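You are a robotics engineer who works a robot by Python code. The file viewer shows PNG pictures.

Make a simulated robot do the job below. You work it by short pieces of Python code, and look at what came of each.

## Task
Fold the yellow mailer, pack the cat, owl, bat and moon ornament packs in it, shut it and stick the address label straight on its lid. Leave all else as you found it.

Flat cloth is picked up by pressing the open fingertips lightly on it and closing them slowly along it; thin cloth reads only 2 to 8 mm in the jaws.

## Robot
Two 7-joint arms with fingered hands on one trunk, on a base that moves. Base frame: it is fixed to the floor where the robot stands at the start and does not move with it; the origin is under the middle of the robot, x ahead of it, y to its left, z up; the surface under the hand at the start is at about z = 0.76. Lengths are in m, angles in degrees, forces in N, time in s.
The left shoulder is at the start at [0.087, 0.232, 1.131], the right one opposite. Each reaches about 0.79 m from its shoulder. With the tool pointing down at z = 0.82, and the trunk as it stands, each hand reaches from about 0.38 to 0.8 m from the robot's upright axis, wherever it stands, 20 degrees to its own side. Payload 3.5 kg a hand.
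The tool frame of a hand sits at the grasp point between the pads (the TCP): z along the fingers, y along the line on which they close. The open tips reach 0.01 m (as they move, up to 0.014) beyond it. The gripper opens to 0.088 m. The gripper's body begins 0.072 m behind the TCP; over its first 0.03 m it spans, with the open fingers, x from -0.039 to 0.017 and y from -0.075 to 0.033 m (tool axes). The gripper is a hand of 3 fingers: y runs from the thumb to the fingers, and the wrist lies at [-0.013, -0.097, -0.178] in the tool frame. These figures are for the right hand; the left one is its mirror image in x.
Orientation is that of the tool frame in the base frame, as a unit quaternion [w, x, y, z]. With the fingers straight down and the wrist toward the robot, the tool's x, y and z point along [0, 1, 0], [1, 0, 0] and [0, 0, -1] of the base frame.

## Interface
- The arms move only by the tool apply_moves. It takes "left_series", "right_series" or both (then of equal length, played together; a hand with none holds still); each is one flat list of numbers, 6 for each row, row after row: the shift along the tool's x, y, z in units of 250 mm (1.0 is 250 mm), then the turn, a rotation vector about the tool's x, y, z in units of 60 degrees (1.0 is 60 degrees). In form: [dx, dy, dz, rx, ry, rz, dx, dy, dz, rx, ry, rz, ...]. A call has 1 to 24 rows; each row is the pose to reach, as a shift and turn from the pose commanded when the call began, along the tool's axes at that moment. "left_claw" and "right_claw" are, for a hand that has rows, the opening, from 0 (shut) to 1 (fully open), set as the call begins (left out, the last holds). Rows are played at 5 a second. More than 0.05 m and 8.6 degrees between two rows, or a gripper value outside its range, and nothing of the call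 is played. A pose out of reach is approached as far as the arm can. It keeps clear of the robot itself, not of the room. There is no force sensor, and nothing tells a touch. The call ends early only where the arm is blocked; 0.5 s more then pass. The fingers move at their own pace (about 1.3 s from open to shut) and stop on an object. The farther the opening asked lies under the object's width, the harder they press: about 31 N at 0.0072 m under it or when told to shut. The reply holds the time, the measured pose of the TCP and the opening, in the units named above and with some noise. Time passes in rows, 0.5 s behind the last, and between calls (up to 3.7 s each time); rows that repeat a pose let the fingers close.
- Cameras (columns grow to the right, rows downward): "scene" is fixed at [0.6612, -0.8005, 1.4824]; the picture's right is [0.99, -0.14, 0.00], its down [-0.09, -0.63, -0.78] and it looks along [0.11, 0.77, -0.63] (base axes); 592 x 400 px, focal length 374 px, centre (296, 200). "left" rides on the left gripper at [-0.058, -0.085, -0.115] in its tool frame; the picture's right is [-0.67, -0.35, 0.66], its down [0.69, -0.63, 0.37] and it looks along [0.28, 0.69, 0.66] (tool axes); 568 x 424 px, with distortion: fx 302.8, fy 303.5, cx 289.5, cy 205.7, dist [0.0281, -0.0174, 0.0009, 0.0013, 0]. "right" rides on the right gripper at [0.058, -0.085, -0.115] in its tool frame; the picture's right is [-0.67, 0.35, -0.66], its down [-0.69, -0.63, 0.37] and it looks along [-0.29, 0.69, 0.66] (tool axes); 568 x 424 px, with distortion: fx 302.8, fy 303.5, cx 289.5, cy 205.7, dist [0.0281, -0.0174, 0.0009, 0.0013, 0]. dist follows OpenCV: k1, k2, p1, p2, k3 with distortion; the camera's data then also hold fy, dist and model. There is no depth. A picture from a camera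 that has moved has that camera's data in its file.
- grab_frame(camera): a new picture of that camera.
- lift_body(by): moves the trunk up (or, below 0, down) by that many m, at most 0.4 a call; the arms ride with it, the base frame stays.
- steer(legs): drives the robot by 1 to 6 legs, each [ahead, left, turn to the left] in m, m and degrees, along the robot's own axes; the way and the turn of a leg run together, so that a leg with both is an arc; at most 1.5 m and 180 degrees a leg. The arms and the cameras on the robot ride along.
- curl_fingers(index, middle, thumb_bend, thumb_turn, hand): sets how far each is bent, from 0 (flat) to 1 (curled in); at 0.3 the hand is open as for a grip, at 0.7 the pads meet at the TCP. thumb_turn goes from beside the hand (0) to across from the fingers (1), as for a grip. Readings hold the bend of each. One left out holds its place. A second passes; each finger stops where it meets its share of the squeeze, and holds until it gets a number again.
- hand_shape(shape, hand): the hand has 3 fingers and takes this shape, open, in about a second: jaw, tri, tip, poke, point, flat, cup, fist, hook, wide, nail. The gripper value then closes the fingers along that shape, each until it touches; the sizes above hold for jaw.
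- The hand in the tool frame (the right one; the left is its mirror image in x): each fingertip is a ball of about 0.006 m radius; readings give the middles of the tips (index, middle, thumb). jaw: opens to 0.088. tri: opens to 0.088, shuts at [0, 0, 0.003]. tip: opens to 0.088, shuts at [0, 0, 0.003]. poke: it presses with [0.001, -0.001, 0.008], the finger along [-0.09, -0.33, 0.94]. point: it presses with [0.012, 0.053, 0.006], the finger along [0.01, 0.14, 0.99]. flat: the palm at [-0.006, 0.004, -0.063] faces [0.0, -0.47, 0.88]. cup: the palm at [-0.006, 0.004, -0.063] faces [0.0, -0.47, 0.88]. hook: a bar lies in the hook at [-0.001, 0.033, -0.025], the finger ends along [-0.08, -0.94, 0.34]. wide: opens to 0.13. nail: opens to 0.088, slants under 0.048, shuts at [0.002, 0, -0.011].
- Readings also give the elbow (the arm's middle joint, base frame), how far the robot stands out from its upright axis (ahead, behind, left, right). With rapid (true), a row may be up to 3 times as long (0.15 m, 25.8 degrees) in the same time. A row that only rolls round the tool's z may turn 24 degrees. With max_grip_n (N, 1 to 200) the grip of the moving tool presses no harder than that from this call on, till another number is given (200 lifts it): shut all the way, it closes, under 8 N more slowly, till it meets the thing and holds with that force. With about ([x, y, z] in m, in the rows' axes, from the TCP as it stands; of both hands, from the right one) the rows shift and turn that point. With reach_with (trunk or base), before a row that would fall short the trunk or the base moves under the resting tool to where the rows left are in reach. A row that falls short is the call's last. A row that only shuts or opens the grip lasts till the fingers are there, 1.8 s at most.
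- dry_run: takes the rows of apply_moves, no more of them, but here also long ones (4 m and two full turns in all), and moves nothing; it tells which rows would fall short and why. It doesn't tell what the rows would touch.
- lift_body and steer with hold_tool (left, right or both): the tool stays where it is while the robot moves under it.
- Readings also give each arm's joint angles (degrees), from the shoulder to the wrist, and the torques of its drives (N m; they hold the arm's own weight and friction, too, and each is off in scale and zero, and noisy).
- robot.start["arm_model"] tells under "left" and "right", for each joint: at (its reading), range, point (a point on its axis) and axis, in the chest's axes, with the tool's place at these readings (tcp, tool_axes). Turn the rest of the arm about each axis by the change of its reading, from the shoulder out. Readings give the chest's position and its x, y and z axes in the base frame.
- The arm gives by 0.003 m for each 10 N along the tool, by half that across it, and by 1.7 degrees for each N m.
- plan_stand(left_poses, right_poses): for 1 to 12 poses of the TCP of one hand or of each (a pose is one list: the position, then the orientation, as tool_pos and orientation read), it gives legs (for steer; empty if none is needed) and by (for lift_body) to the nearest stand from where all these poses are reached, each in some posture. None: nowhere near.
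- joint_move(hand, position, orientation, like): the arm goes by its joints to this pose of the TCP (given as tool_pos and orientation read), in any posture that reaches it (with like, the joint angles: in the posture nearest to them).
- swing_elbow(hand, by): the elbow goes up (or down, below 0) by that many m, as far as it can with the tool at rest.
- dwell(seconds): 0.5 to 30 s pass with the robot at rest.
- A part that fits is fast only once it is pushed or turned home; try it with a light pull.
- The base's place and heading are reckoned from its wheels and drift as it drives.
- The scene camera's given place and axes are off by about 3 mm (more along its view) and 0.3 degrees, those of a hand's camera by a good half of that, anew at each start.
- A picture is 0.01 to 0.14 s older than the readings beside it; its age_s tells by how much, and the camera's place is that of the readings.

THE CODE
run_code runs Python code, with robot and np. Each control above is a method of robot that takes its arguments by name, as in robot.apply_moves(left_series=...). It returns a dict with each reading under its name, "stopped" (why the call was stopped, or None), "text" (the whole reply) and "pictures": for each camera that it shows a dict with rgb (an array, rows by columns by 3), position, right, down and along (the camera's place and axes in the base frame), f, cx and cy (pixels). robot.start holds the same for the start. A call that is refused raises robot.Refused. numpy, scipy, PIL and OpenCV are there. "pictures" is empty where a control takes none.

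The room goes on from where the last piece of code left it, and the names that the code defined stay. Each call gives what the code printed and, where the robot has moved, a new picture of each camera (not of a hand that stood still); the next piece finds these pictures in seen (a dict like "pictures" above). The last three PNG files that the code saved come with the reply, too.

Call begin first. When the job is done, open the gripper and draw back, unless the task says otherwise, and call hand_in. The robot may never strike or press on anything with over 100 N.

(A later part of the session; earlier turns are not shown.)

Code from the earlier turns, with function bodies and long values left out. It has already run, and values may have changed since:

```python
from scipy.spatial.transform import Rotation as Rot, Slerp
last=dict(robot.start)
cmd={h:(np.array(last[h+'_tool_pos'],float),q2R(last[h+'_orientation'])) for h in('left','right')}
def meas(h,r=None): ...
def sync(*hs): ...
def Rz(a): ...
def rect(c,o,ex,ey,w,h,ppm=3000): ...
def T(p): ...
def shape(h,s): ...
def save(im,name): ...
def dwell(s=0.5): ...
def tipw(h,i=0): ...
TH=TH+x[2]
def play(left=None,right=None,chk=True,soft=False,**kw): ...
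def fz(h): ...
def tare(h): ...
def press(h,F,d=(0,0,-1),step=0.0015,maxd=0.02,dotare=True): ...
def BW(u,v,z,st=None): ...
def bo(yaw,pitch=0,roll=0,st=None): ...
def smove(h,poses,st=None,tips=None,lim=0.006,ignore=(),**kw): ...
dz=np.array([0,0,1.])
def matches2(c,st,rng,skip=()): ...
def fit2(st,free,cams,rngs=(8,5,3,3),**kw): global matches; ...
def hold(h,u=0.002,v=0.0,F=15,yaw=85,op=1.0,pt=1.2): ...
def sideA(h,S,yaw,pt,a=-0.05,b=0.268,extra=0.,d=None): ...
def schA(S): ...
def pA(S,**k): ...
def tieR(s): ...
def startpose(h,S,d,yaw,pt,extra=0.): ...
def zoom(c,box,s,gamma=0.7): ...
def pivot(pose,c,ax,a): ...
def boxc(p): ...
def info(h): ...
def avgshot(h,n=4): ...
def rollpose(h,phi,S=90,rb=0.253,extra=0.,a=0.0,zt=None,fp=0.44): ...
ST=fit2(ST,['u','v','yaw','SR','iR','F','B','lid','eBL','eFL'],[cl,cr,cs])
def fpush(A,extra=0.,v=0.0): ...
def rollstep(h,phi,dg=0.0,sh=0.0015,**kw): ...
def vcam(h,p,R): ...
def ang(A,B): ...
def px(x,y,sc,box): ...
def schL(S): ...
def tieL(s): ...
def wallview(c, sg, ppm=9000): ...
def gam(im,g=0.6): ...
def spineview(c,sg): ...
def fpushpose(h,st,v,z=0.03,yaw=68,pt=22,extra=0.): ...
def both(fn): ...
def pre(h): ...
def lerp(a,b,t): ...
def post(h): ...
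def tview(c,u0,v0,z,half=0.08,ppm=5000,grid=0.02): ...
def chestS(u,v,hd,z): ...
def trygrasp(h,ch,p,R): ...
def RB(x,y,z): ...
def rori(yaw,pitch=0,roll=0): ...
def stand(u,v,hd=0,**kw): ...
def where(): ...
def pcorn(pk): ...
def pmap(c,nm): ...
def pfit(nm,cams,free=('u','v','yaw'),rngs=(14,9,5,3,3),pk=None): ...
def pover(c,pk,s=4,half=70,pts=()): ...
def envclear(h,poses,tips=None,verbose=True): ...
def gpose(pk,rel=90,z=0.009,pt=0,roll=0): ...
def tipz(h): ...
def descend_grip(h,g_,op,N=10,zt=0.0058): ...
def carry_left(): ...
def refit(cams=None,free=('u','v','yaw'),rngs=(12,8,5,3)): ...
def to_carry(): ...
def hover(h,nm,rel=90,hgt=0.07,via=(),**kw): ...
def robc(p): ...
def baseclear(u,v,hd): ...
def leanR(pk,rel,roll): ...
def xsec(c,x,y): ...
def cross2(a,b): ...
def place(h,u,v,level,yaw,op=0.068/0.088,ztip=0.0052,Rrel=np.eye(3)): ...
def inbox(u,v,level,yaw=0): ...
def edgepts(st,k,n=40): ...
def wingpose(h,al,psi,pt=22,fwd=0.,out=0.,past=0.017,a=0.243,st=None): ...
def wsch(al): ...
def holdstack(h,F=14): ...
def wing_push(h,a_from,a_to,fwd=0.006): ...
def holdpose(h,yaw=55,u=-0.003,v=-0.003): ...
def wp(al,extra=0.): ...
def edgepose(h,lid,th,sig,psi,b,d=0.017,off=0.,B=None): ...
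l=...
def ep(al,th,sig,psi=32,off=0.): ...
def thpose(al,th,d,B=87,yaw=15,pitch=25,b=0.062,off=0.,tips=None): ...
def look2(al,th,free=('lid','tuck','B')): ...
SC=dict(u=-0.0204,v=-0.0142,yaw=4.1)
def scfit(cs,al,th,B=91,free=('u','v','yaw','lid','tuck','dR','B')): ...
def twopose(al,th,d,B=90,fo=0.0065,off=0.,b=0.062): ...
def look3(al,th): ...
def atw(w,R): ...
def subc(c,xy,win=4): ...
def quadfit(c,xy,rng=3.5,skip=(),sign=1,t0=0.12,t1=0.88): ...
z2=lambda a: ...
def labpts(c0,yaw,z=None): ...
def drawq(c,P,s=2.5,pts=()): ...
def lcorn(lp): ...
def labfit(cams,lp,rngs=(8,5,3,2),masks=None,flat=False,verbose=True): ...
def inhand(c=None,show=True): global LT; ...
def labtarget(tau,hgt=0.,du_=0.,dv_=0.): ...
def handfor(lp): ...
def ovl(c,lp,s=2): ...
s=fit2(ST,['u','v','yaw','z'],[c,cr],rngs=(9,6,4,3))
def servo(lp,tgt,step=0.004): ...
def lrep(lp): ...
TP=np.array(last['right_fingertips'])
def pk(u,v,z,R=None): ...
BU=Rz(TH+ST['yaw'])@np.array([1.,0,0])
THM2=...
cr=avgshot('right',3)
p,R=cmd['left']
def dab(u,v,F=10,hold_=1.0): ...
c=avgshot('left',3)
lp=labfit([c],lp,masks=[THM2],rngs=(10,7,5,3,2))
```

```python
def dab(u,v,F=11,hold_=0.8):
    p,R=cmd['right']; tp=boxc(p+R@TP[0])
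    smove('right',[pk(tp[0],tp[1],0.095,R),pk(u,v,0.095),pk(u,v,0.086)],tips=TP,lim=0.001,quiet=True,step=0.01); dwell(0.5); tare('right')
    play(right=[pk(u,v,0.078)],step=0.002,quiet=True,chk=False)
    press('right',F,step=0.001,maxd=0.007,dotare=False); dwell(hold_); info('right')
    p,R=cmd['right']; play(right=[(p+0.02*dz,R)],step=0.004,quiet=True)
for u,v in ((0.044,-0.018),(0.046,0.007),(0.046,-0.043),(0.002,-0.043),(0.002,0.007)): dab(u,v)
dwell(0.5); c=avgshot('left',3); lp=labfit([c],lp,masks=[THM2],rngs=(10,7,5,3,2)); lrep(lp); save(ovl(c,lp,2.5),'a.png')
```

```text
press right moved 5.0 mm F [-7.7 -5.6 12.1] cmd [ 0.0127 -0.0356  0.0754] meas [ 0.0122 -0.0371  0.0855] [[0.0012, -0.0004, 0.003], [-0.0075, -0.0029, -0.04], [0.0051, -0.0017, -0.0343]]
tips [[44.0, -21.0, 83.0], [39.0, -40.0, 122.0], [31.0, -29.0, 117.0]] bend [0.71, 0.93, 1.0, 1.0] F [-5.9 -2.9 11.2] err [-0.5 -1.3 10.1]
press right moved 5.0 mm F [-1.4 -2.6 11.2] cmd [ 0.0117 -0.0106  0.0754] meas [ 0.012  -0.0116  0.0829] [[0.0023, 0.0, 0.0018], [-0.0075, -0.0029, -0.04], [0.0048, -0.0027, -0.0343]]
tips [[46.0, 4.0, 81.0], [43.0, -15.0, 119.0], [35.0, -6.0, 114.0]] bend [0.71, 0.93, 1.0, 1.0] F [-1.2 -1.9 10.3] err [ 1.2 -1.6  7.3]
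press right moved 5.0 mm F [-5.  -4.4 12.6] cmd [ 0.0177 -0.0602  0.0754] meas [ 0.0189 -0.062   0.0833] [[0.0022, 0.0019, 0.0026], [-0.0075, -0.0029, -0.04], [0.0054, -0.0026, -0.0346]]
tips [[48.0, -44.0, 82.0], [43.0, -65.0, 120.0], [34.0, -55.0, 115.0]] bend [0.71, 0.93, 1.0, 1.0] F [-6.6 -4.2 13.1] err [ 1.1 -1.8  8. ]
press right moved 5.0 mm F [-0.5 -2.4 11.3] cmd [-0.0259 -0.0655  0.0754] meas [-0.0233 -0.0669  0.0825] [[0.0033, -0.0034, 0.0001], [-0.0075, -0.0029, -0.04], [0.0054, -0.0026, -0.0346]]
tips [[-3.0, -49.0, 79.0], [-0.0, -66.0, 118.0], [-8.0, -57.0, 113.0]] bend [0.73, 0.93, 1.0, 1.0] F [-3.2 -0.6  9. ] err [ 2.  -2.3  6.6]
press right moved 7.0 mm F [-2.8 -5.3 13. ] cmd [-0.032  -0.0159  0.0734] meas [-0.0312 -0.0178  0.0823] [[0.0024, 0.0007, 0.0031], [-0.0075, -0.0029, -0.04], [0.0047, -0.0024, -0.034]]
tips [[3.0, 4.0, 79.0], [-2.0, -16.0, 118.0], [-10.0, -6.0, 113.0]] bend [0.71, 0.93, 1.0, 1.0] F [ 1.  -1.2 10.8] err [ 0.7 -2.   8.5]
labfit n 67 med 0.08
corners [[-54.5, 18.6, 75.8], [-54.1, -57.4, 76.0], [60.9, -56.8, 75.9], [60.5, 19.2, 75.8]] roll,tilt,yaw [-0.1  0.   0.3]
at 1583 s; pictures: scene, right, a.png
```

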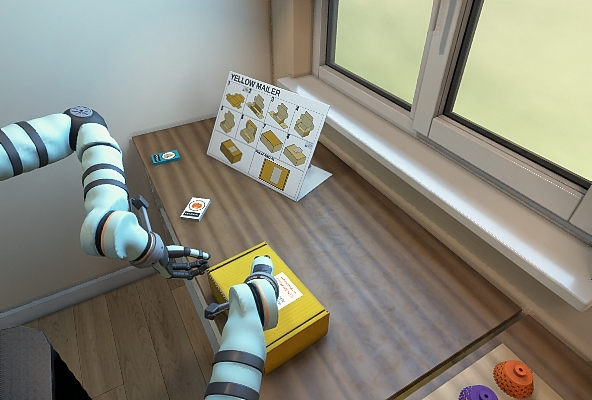

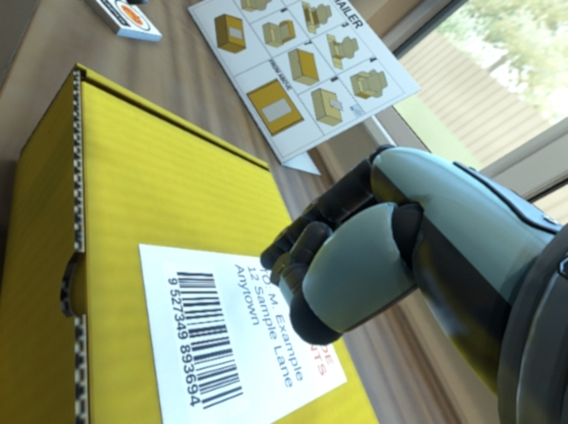

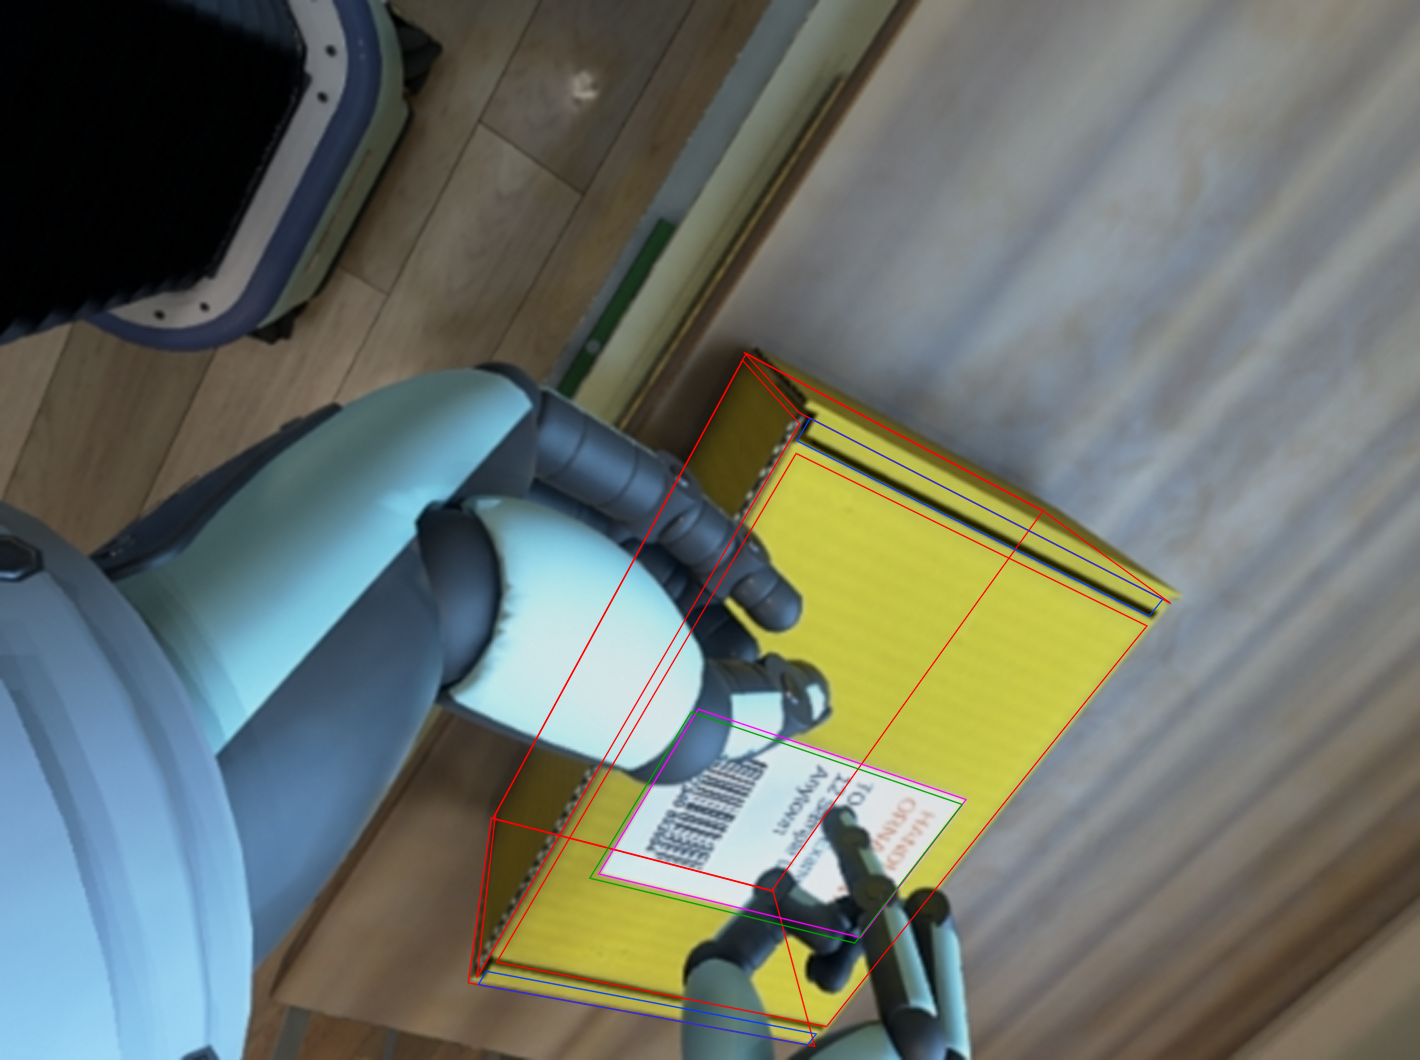

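```python
for u,v in ((-0.042,0.007),(-0.042,-0.018),(-0.042,-0.043),(-0.02,-0.018),(0.002,-0.018),(0.023,-0.018)): dab(u,v)
dwell(0.5); c=avgshot('left',3); lp=labfit([c],lp,masks=[THM2],rngs=(10,7,5,3,2)); lrep(lp); save(ovl(c,lp,2.5),'a.png')
```

```text
press right moved 7.0 mm F [ 2.  -0.3  8.5] cmd [-0.0757 -0.0212  0.0734] meas [-0.0741 -0.0217  0.0802] [[0.0027, 0.0007, 0.0033], [-0.0075, -0.0029, -0.04], [0.005, -0.0027, -0.0343]]
tips [[-41.0, 5.0, 77.0], [-45.0, -14.0, 116.0], [-53.0, -5.0, 111.0]] bend [0.7, 0.93, 1.0, 1.0] F [ 0.1 -2.2  8.6] err [ 1.6 -0.6  6.4]
press right moved 7.0 mm F [-3.1 -1.  10.5] cmd [-0.0726 -0.046   0.0734] meas [-0.0711 -0.0473  0.0817] [[0.0022, 0.0019, 0.0022], [-0.0075, -0.0029, -0.04], [0.005, -0.0027, -0.0342]]
tips [[-40.0, -17.0, 80.0], [-45.0, -38.0, 118.0], [-53.0, -28.0, 112.0]] bend [0.71, 0.93, 1.0, 1.0] F [-1.9  0.5 10.5] err [1.4 0.4 7.7]
press right moved 7.0 mm F [-3.3 -1.7  9.1] cmd [-0.0696 -0.0708  0.0734] meas [-0.0677 -0.0716  0.0806] [[0.0016, 0.0011, 0.0024], [-0.0075, -0.0029, -0.04], [0.0053, -0.0019, -0.0338]]
tips [[-39.0, -46.0, 78.0], [-43.0, -65.0, 118.0], [-51.0, -54.0, 112.0]] bend [0.71, 0.93, 1.0, 1.0] F [-0.9  0.7  7.9] err [ 2.9 -1.1  7.9]
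press right moved 7.0 mm F [-2.5 -5.  10.5] cmd [-0.0508 -0.0434  0.0734] meas [-0.0493 -0.0438  0.0814] [[0.0016, 0.0005, 0.0033], [-0.0075, -0.0029, -0.04], [0.0051, -0.0017, -0.0343]]
tips [[-18.0, -18.0, 79.0], [-23.0, -39.0, 118.0], [-31.0, -29.0, 113.0]] bend [0.71, 0.93, 1.0, 1.0] F [-1.6 -3.1  8.8] err [ 1.4 -0.7  8. ]
press right moved 7.0 mm F [-3.  -5.  11.5] cmd [-0.029  -0.0407  0.0734] meas [-0.0263 -0.042   0.0816] [[0.0026, 0.0009, 0.0031], [-0.0075, -0.0029, -0.04], [0.0051, -0.0019, -0.0338]]
tips [[4.0, -19.0, 79.0], [-0.0, -40.0, 118.0], [-8.0, -30.0, 113.0]] bend [0.71, 0.93, 1.0, 1.0] F [-1.3 -2.6 10. ] err [ 2.5 -1.6  8.2]
press right moved 7.0 mm F [-1.7 -1.9  9.7] cmd [-0.0081 -0.0382  0.0734] meas [-0.0055 -0.0392  0.083 ] [[0.001, 0.0019, 0.0038], [-0.0075, -0.0029, -0.04], [0.0044, -0.002, -0.0343]]
tips [[26.0, -19.0, 81.0], [21.0, -40.0, 119.0], [14.0, -30.0, 114.0]] bend [0.7, 0.93, 1.0, 1.0] F [-1.2 -1.1  9.9] err [ 2.8 -1.1  9.5]
labfit n 86 med 0.10
corners [[-54.3, 18.4, 75.3], [-54.0, -57.6, 75.8], [61.0, -57.1, 76.0], [60.7, 18.9, 75.5]] roll,tilt,yaw [-0.4 -0.1  0.2]
at 1638 s; pictures: scene, right, a.png
```

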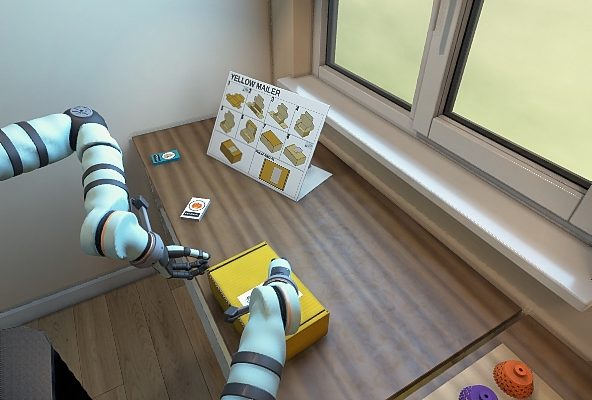

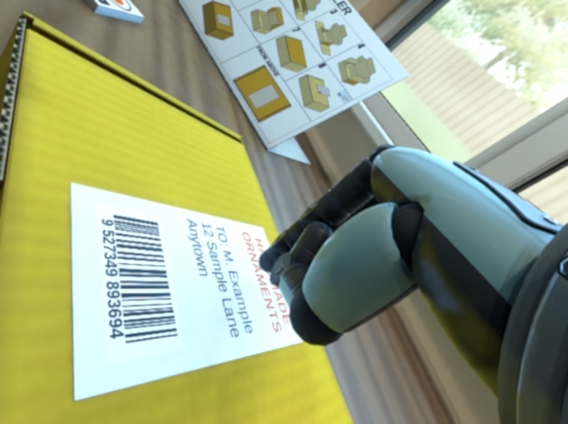

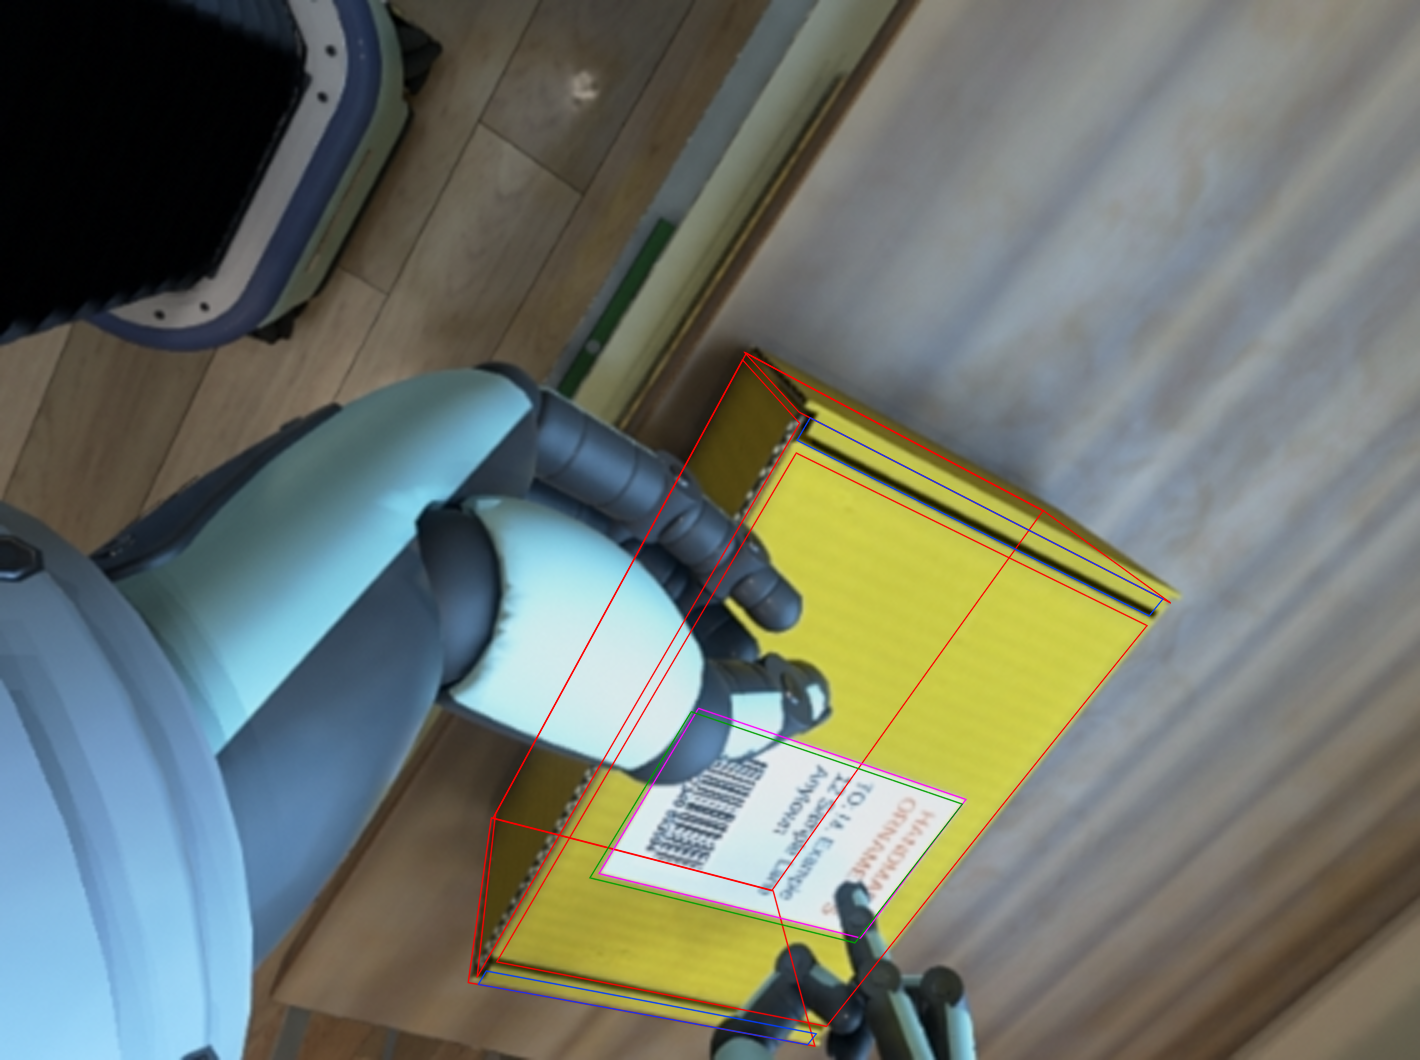

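```python
c0=avgshot('left',4); lp0=labfit([c0],lp,masks=[THM2],rngs=(5,3,2)); s0=fit2(ST,['u','v','yaw'],[c0],rngs=(6,4,3))
smove('right',[pk(0.0,-0.018,0.095),pk(0.0,-0.018,0.086)],tips=TP,lim=0.001,quiet=True,step=0.01); dwell(0.5); tare('right')
play(right=[pk(0.0,-0.018,0.0775)],step=0.002,quiet=True,chk=False); dwell(0.5); info('right')
play(right=[pk(0.007,-0.018,0.0775)],step=0.001,quiet=True,chk=False); dwell(0.5); info('right')
p,R=cmd['right']; play(right=[(p+0.02*dz,R),pk(0.023,-0.018,0.0935)],step=0.004,quiet=True); dwell(0.5)
c=avgshot('left',4); lp=labfit([c],lp0,masks=[THM2],rngs=(8,5,3,2)); s1=fit2(ST,['u','v','yaw'],[c],rngs=(6,4,3))
print('label moved mm',((T(lp[0])-T(lp0[0]))*1000).round(1),'box moved mm',round((s1['u']-s0['u'])*1000,1),round((s1['v']-s0['v'])*1000,1),round(s1['yaw']-s0['yaw'],2))
save(np.hstack([zoom(c0,(170,130,480,424),2.7),zoom(c,(170,130,480,424),2.7)]),'a.png')
```

```text
labfit n 86 med 0.09
fit n=361 med 0.70 u=-34.5(0.2) v=-16.8(0.1) yaw=6.5(0.1)
tips [[2.0, -21.0, 84.0], [-2.0, -40.0, 123.0], [-10.0, -31.0, 117.0]] bend [0.71, 0.93, 1.0, 1.0] F [ 0.5 -0.3 -0.1] err [ 2.2 -1.4  6.6]
tips [[10.0, -19.0, 83.0], [6.0, -39.0, 123.0], [-2.0, -29.0, 116.0]] bend [0.71, 0.93, 1.0, 1.0] F [ 0.5 -0.1 -0.2] err [ 3.3 -0.   6.2]
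labfit n 86 med 0.10
fit n=361 med 0.71 u=-34.5(0.2) v=-16.9(0.1) yaw=6.5(0.1)
label moved mm [-0.1  0.   0. ] box moved mm -0.0 -0.1 -0.06
at 1647 s; pictures: scene, a.png
```

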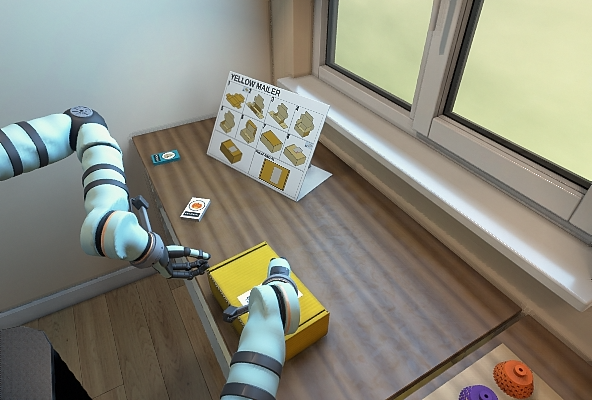

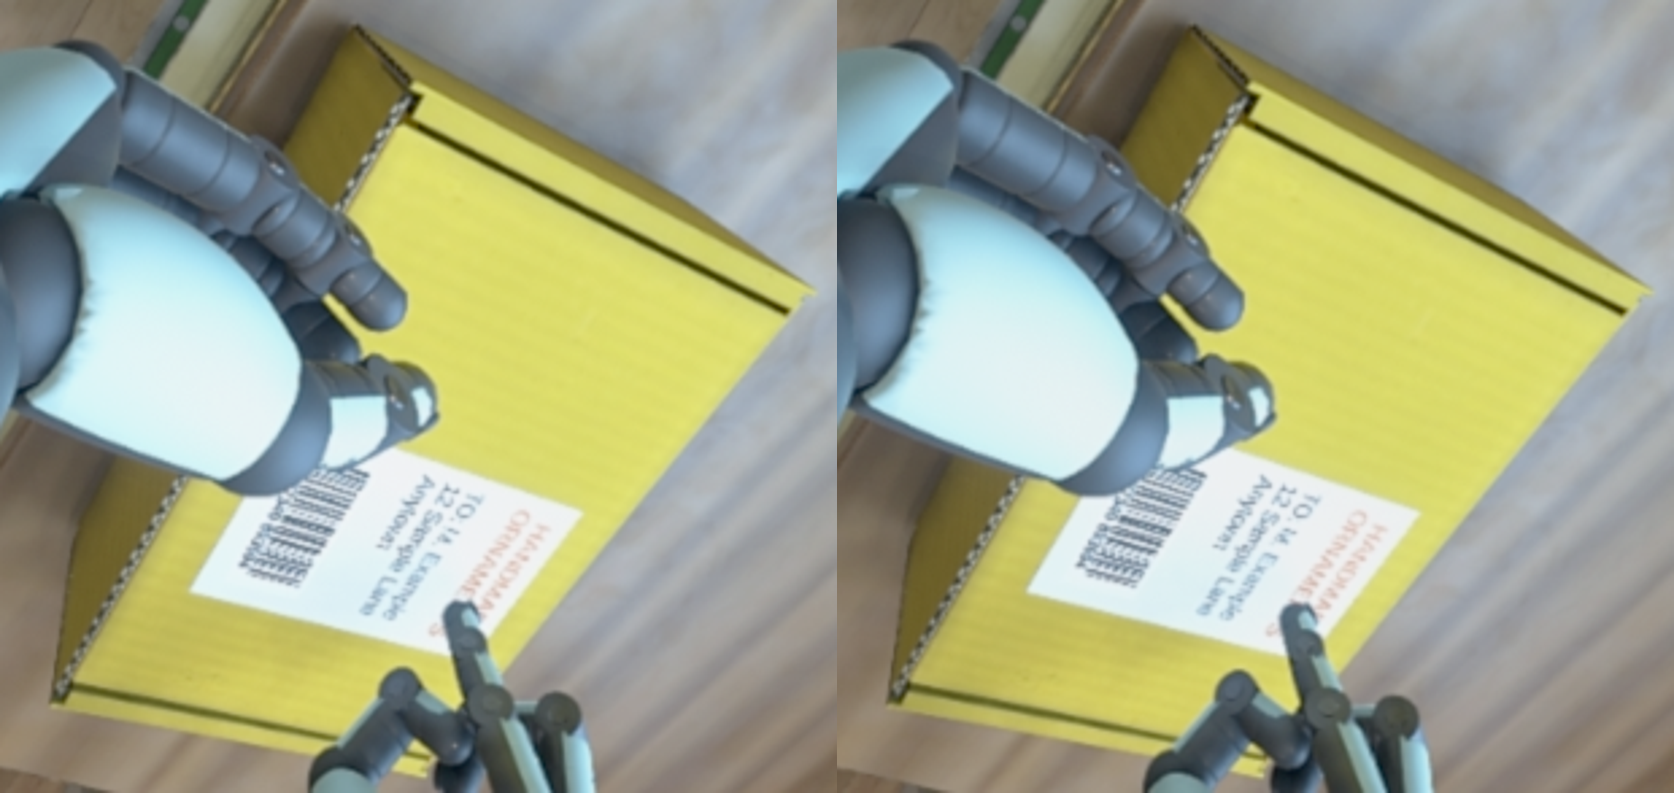

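```python
print((meas('right')[0]-cmd['right'][0]).round(4)); sync('right')
smove('right',[pk(0.0,-0.018,0.095),pk(0.0,-0.018,0.086)],tips=TP,lim=0.001,quiet=True,step=0.01); dwell(0.5); info('right')
press('right',4,step=0.001,maxd=0.012); info('right'); ca=avgshot('left',2); t0_=boxc(tipw('right',0))
p,R=cmd['right']; play(right=[(p+0.009*BU,R)],step=0.001,quiet=True,chk=False); dwell(0.5); info('right'); cb=avgshot('left',2); print('tip moved',((boxc(tipw('right',0))-t0_)*1000).round(1))
p,R=cmd['right']; play(right=[(p+0.02*dz,R),pk(0.023,-0.018,0.10)],step=0.004,quiet=True); dwell(0.5)
c=avgshot('left',4); lp=labfit([c],lp0,masks=[THM2],rngs=(10,8,5,3,2)); s1=fit2(ST,['u','v','yaw'],[c],rngs=(9,6,4,3))
print('label moved mm',((T(lp[0])-T(lp0[0]))*1000).round(1),'box moved mm',round((s1['u']-s0['u'])*1000,1),round((s1['v']-s0['v'])*1000,1),round(s1['yaw']-s0['yaw'],2))
save(np.hstack([zoom(x,(220,270,420,424),3) for x in (ca,cb,c)]),'a.png')
```

```text
[0.0023 0.0007 0.0059]
tips [[-1.0, -20.0, 86.0], [-5.0, -39.0, 125.0], [-13.0, -30.0, 119.0]] bend [0.71, 0.93, 1.0, 1.0] F [ 0.2 -0.5  0. ] err [-0.7 -0.8  0.1]
press right moved 8.0 mm F [-1.6 -2.4  6.4] cmd [-0.0309 -0.0409  0.0804] meas [-0.0311 -0.0416  0.082 ] [[0.0013, 0.0027, 0.0026], [-0.0075, -0.0029, -0.04], [0.0047, -0.0025, -0.0342]]
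tips [[1.0, -18.0, 81.0], [-5.0, -39.0, 118.0], [-12.0, -29.0, 113.0]] bend [0.7, 0.93, 1.0, 1.0] F [-1.9 -2.2  6.4] err [-0.3 -0.6  1.6]
tips [[9.0, -19.0, 81.0], [5.0, -38.0, 119.0], [-4.0, -28.0, 114.0]] bend [0.71, 0.93, 1.0, 1.0] F [-1.8 -0.8  5.2] err [0.1 0.9 2.4]
tip moved [ 7.2 -0.8  0.7]
labfit n 88 med 0.10
fit n=353 med 0.75 u=-34.5(0.2) v=-16.9(0.1) yaw=6.4(0.1)
label moved mm [-0.1  0.   0. ] box moved mm 0.1 -0.0 -0.17
at 1658 s; pictures: scene, a.png
```

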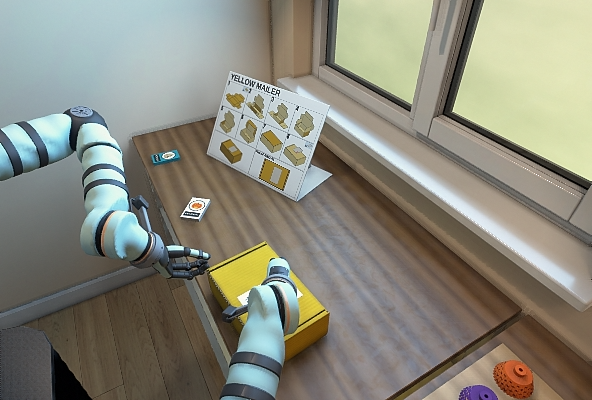

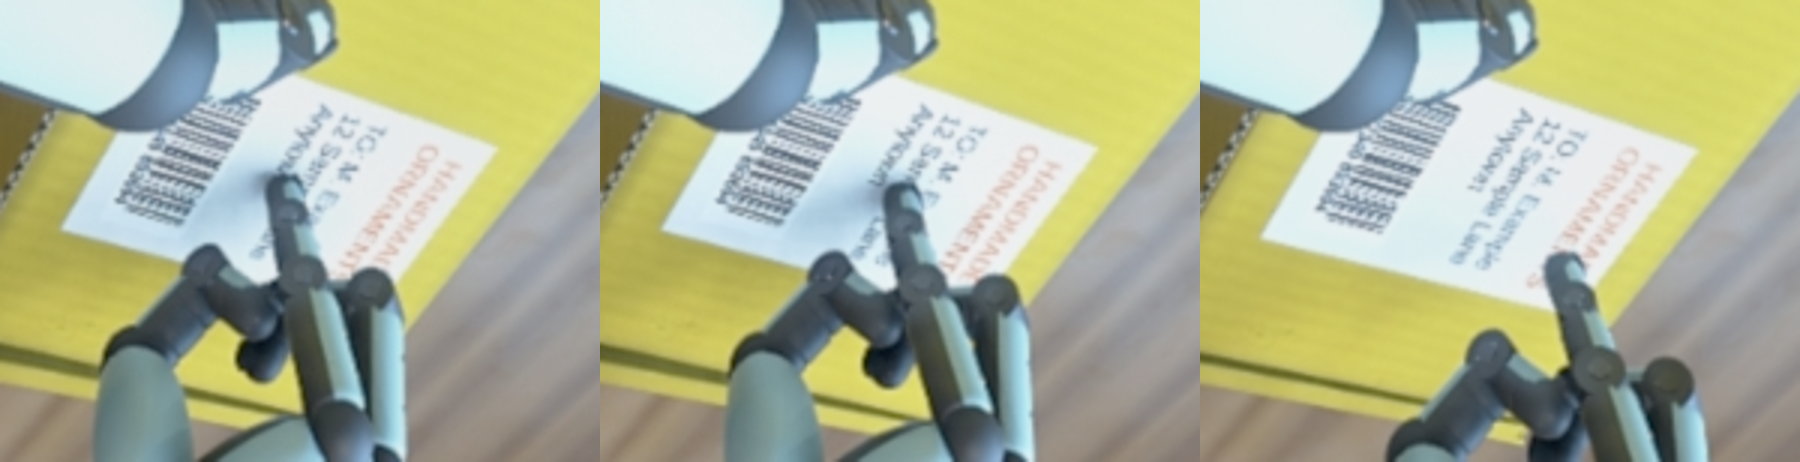

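```python
def stroke(v):
    dwell(0.5); sync('right'); p,R=cmd['right']; tp=boxc(p+R@TP[0])
    smove('right',[pk(tp[0],tp[1],0.097),pk(-0.046,v,0.097),pk(-0.046,v,0.085)],tips=TP,lim=0.001,quiet=True,step=0.01); dwell(0.5)
    press('right',5,step=0.001,maxd=0.012); p,R=cmd['right']; out=[]
    for k in range(1,6):
        play(right=[(p+k*0.0196*BU+k*0.0005*dz,R)],step=0.003,quiet=True,chk=False); f_=fz('right'); out.append((boxc(tipw('right',0))[0].round(3),f_[2].round(1)))
        if k in (1,3):
            l=labfit([avgshot('left',1)],lp0,masks=[THM2],rngs=(6,3,2),flat=True,verbose=False); d=np.linalg.norm(l[0]-lp0[0])
            if d>0.005: print('moved',d); break
        if f_[2]>16: print('force'); break
    print(out); p,R=cmd['right']; play(right=[(p+0.02*dz,R)],step=0.004,quiet=True)
for v in (-0.018,0.006,-0.043): stroke(v)
dwell(0.5); c=avgshot('left',4); lp=labfit([c],lp0,masks=[THM2],rngs=(10,8,5,3,2)); s1=fit2(ST,['u','v','yaw'],[c],rngs=(9,6,4,3))
print('label moved mm',((T(lp[0])-T(lp0[0]))*1000).round(1),'box moved mm',round((s1['u']-s0['u'])*1000,1),round((s1['v']-s0['v'])*1000,1),round(s1['yaw']-s0['yaw'],2))
```

```text
press right moved 8.0 mm F [-2.5 -4.5  5.1] cmd [-0.0766 -0.0465  0.0794] meas [-0.0744 -0.0454  0.0807] [[0.0021, 0.0008, 0.0025], [-0.0075, -0.0029, -0.04], [0.005, -0.0019, -0.0335]]
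[(np.float64(-0.026), np.float64(5.1)), (np.float64(-0.009), np.float64(3.4)), (np.float64(0.017), np.float64(3.4)), (np.float64(0.026), np.float64(6.2)), (np.float64(0.046), np.float64(5.1))]
press right moved 6.0 mm F [-2.3 -2.5  7.6] cmd [-0.0795 -0.0227  0.0814] meas [-0.0821 -0.0228  0.0812] [[0.0016, 0.002, 0.0025], [-0.0075, -0.0029, -0.04], [0.0041, -0.0029, -0.0342]]
[(np.float64(-0.03), np.float64(3.6)), (np.float64(-0.008), np.float64(6.4)), (np.float64(0.013), np.float64(7.1)), (np.float64(0.033), np.float64(2.9)), (np.float64(0.053), np.float64(7.0))]
press right moved 11.0 mm F [-3.1 -3.9  8.9] cmd [-0.0736 -0.0713  0.0764] meas [-0.0727 -0.0735  0.0811] [[0.0018, 0.0021, 0.0031], [-0.0075, -0.0029, -0.04], [0.0052, -0.002, -0.0334]]
[(np.float64(-0.027), np.float64(9.2)), (np.float64(-0.007), np.float64(5.5)), (np.float64(0.015), np.float64(5.8)), (np.float64(0.034), np.float64(6.2)), (np.float64(0.053), np.float64(6.4))]
labfit n 90 med 0.10
fit n=372 med 0.50 u=-36.3(0.2) v=-16.2(0.1) yaw=6.4(0.1)
label moved mm [-1.3  0.5 -0.9] box moved mm -1.7 0.6 -0.1
at 1716 s; pictures: scene, right
```

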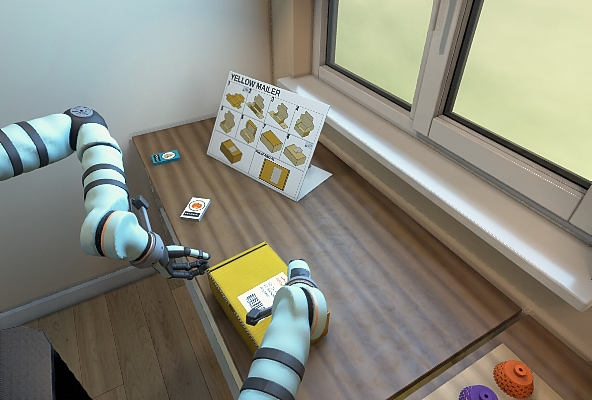

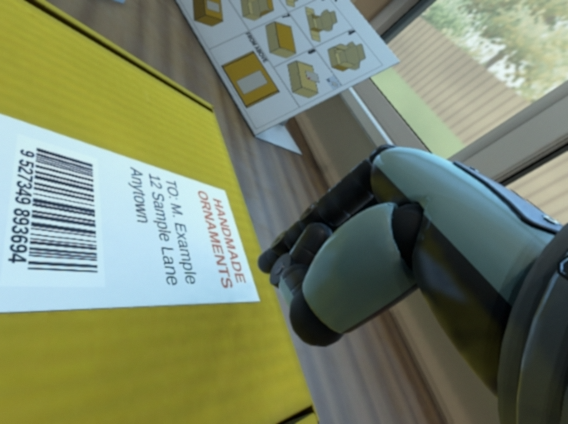

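```python
sync()
p,R=cmd['right']; smove('right',[(p+0.04*dz,R),(BW(-0.03,-0.16,0.17),bo(40,18)),(BW(-0.12,-0.19,0.17),bo(25,15))],tips=TP,lim=0.008,quiet=True)
shape('right','flat'); dwell(1); shape('right','jaw'); dwell(1.5); print(last['right_bend'],last['right_finger_gap'])
p,R=cmd['left']; path=[(BW(-0.10,0.14,0.19),R)]
smove('left',path,tips='jaw',lim=0.01,quiet=True,lc=1.0,max_grip_n=10); dwell(20); print(last['left_bend'],last['left_finger_gap'])
c=avgshot('left',4); cr=avgshot('right',4); cs=avgshot('scene',5)
save(zoom(cs,(195,225,345,385),7),'a.png'); save(zoom(cr,(0,0,380,380),3),'b.png'); save(zoom(c,(130,80,568,424),3),'c.png')
```

```text
right flat [0.04, 0.06, 0.74, 0.13] [[0.0081, 0.0764, -0.0156], [-0.0103, 0.0816, -0.0094], [0.0369, 0.0451, -0.0389]] 0.0807
right jaw [0.28, 0.26, 0.16, 0.89] [[0.0053, 0.0509, 0.0024], [-0.0089, 0.0546, 0.0036], [0.0101, -0.0417, 0.0043]] 0.084
[0.3, 0.3, 0.3, 0.97] 0.0861
[0.3, 0.3, 0.36, 0.97] 0.0814
at 1746 s; pictures: scene, right, left, a.png, b.png, c.png
```

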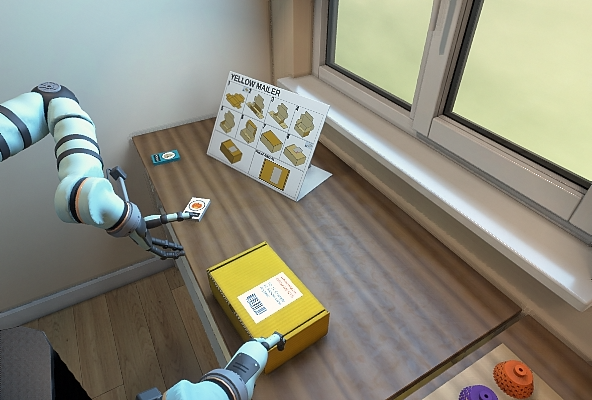

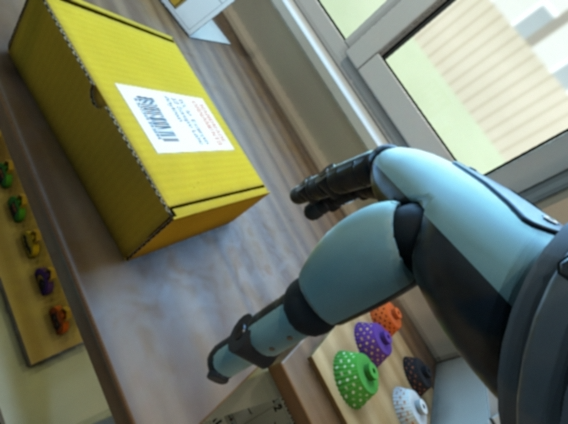

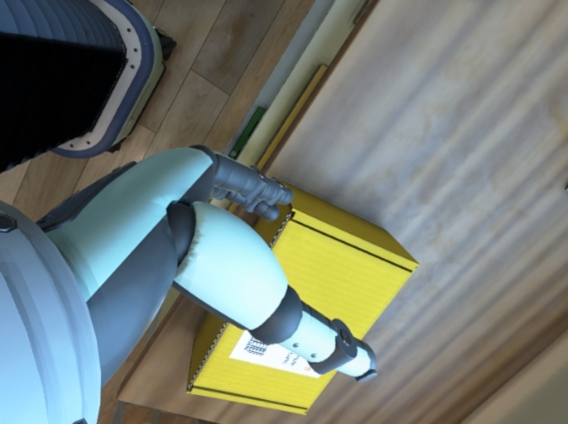

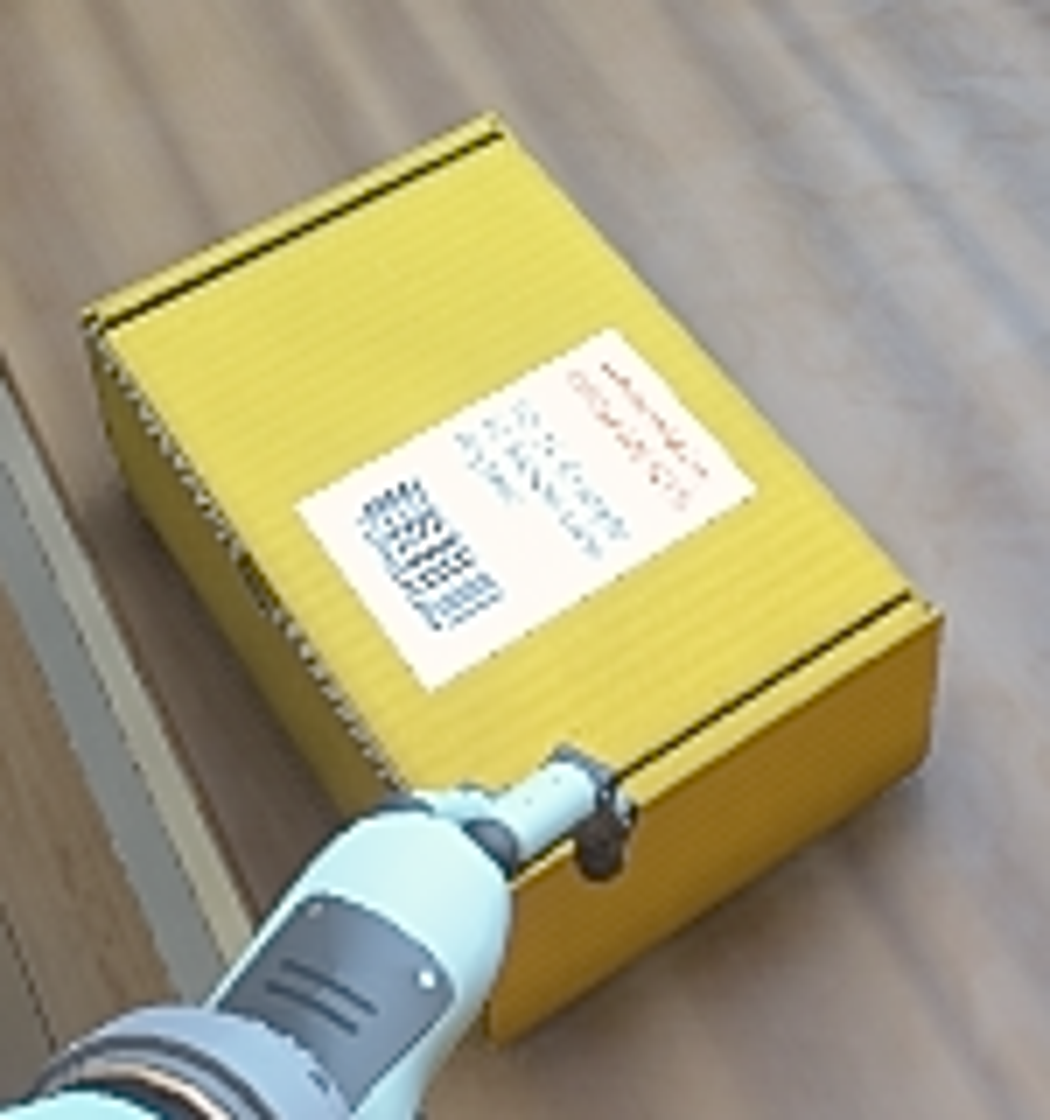

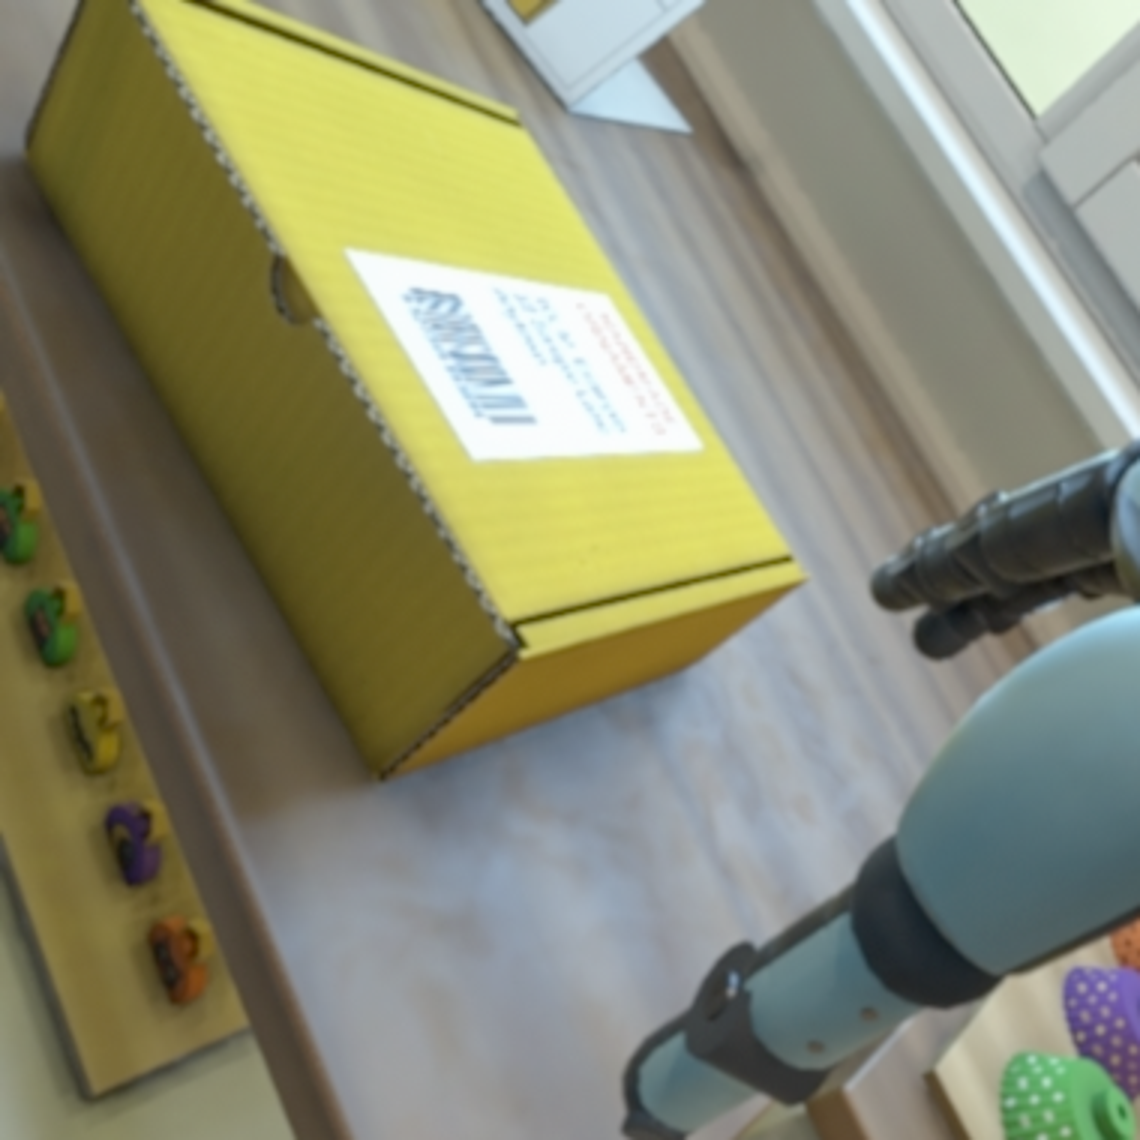

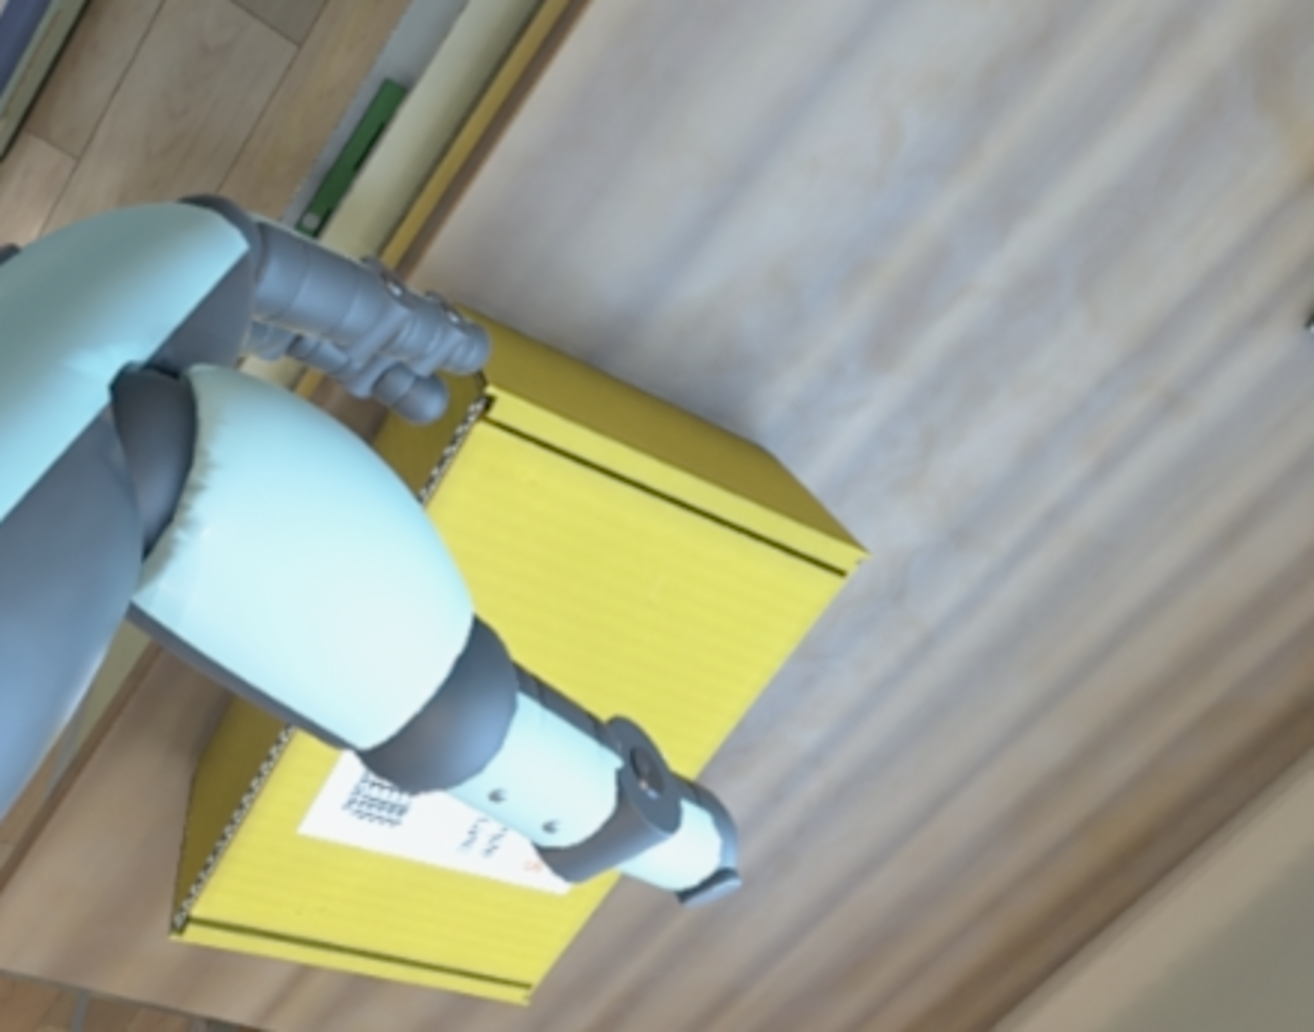

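```python
p,R=cmd['right']; smove('right',[(BW(-0.16,-0.24,0.22),R)],lim=0.02,quiet=True)
p,R=cmd['left']; smove('left',[(BW(-0.11,0.21,0.25),R)],lim=0.02,quiet=True); dwell(10)
cs=avgshot('scene',5); s0_=robot.start['pictures']['scene']
save(np.hstack([zoom(s0_,(0,0,592,400),1.5),zoom(cs,(0,0,592,400),1.5)]),'a.png')
s=fit2(dict(ST,**SC),['u','v','yaw'],[cs],rngs=(6,4,3,2))
l=labfit([cs],(BW(0.002,-0.02,0.076,st=s),Rz(TH+s['yaw'])),rngs=(4,3,2),flat=True)
print('label centre on box mm',((Rz(-(TH+s['yaw']))@(l[0]-BW(0,0,0,st=s)))*1000).round(1),'yaw to box',Rot.from_matrix(Rz(-(TH+s['yaw']))@l[1]).as_euler('xyz',degrees=True)[2].round(2))
save(rect(cs,BW(0.1,0.145,0.077,st=s),-Rz(TH+s['yaw'])@np.array([0,1.,0]),-Rz(TH+s['yaw'])@np.array([1.,0,0]),0.29,0.2,3000),'b.png')
```

```text
check left min margin 1 at [ 82.  80. -74. 143.  84. -94. -70.] max err 0.0419 end [ 82.  88. -71. 143.  87. -91. -76.]
Traceback (most recent call last):
  File "code261", line 2, in <module>
    p,R=cmd['left']; smove('left',[(BW(-0.11,0.21,0.25),R)],lim=0.02,quiet=True); dwell(10)
                     ~~~~~^^^^^^^^^^^^^^^^^^^^^^^^^^^^^^^^^^^^^^^^^^^^^^^^^^^^^^
  File "code48", line 12, in smove
    safe_path(h,poses,st or ST,tips,lim,ignore=ignore); return play(**{h:poses},**kw)
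                                                               ~~~~^^^^^^^^^^^^^^^^^^
  File "code24", line 20, in play
    if not ok: check(h,[(np.asarray(p,float),R) for p,R in v]); raise Fail('pre-check '+h)
                                                                ^^^^^^^^^^^^^^^^^^^^^^^^^^
Fail: pre-check left
at 1749 s; pictures: scene, right
```

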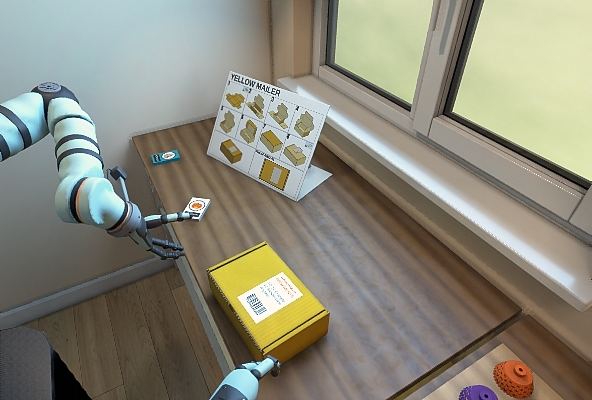

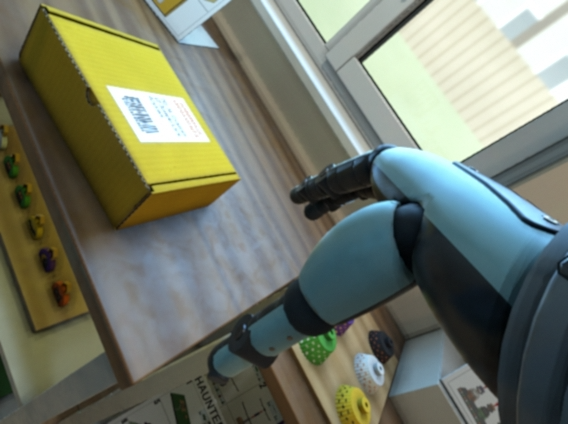

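```python
p,R=cmd['left']; smove('left',[(BW(-0.04,0.22,0.25),R)],lim=0.02,quiet=True); dwell(10)
cs=avgshot('scene',5); s0_=robot.start['pictures']['scene']
save(np.hstack([zoom(s0_,(0,0,592,400),1.5),zoom(cs,(0,0,592,400),1.5)]),'a.png')
s=fit2(dict(ST,**SC),['u','v','yaw'],[cs],rngs=(6,4,3,2))
l=labfit([cs],(BW(0.002,-0.02,0.076,st=s),Rz(TH+s['yaw'])),rngs=(4,3,2),flat=True)
print('label centre on box mm',((Rz(-(TH+s['yaw']))@(l[0]-BW(0,0,0,st=s)))*1000).round(1),'yaw to box',Rot.from_matrix(Rz(-(TH+s['yaw']))@l[1]).as_euler('xyz',degrees=True)[2].round(2))
save(rect(cs,BW(0.1,0.145,0.077,st=s),-Rz(TH+s['yaw'])@np.array([0,1.,0]),-Rz(TH+s['yaw'])@np.array([1.,0,0]),0.29,0.2,3000),'b.png')
```

```text
fit n=414 med 0.50 u=-24.8(0.3) v=-18.1(0.2) yaw=7.7(0.2)
labfit n 120 med 0.10
label centre on box mm [  3.1 -17.7  76. ] yaw to box 0.77
at 1763 s; pictures: scene, left, a.png, b.png
```

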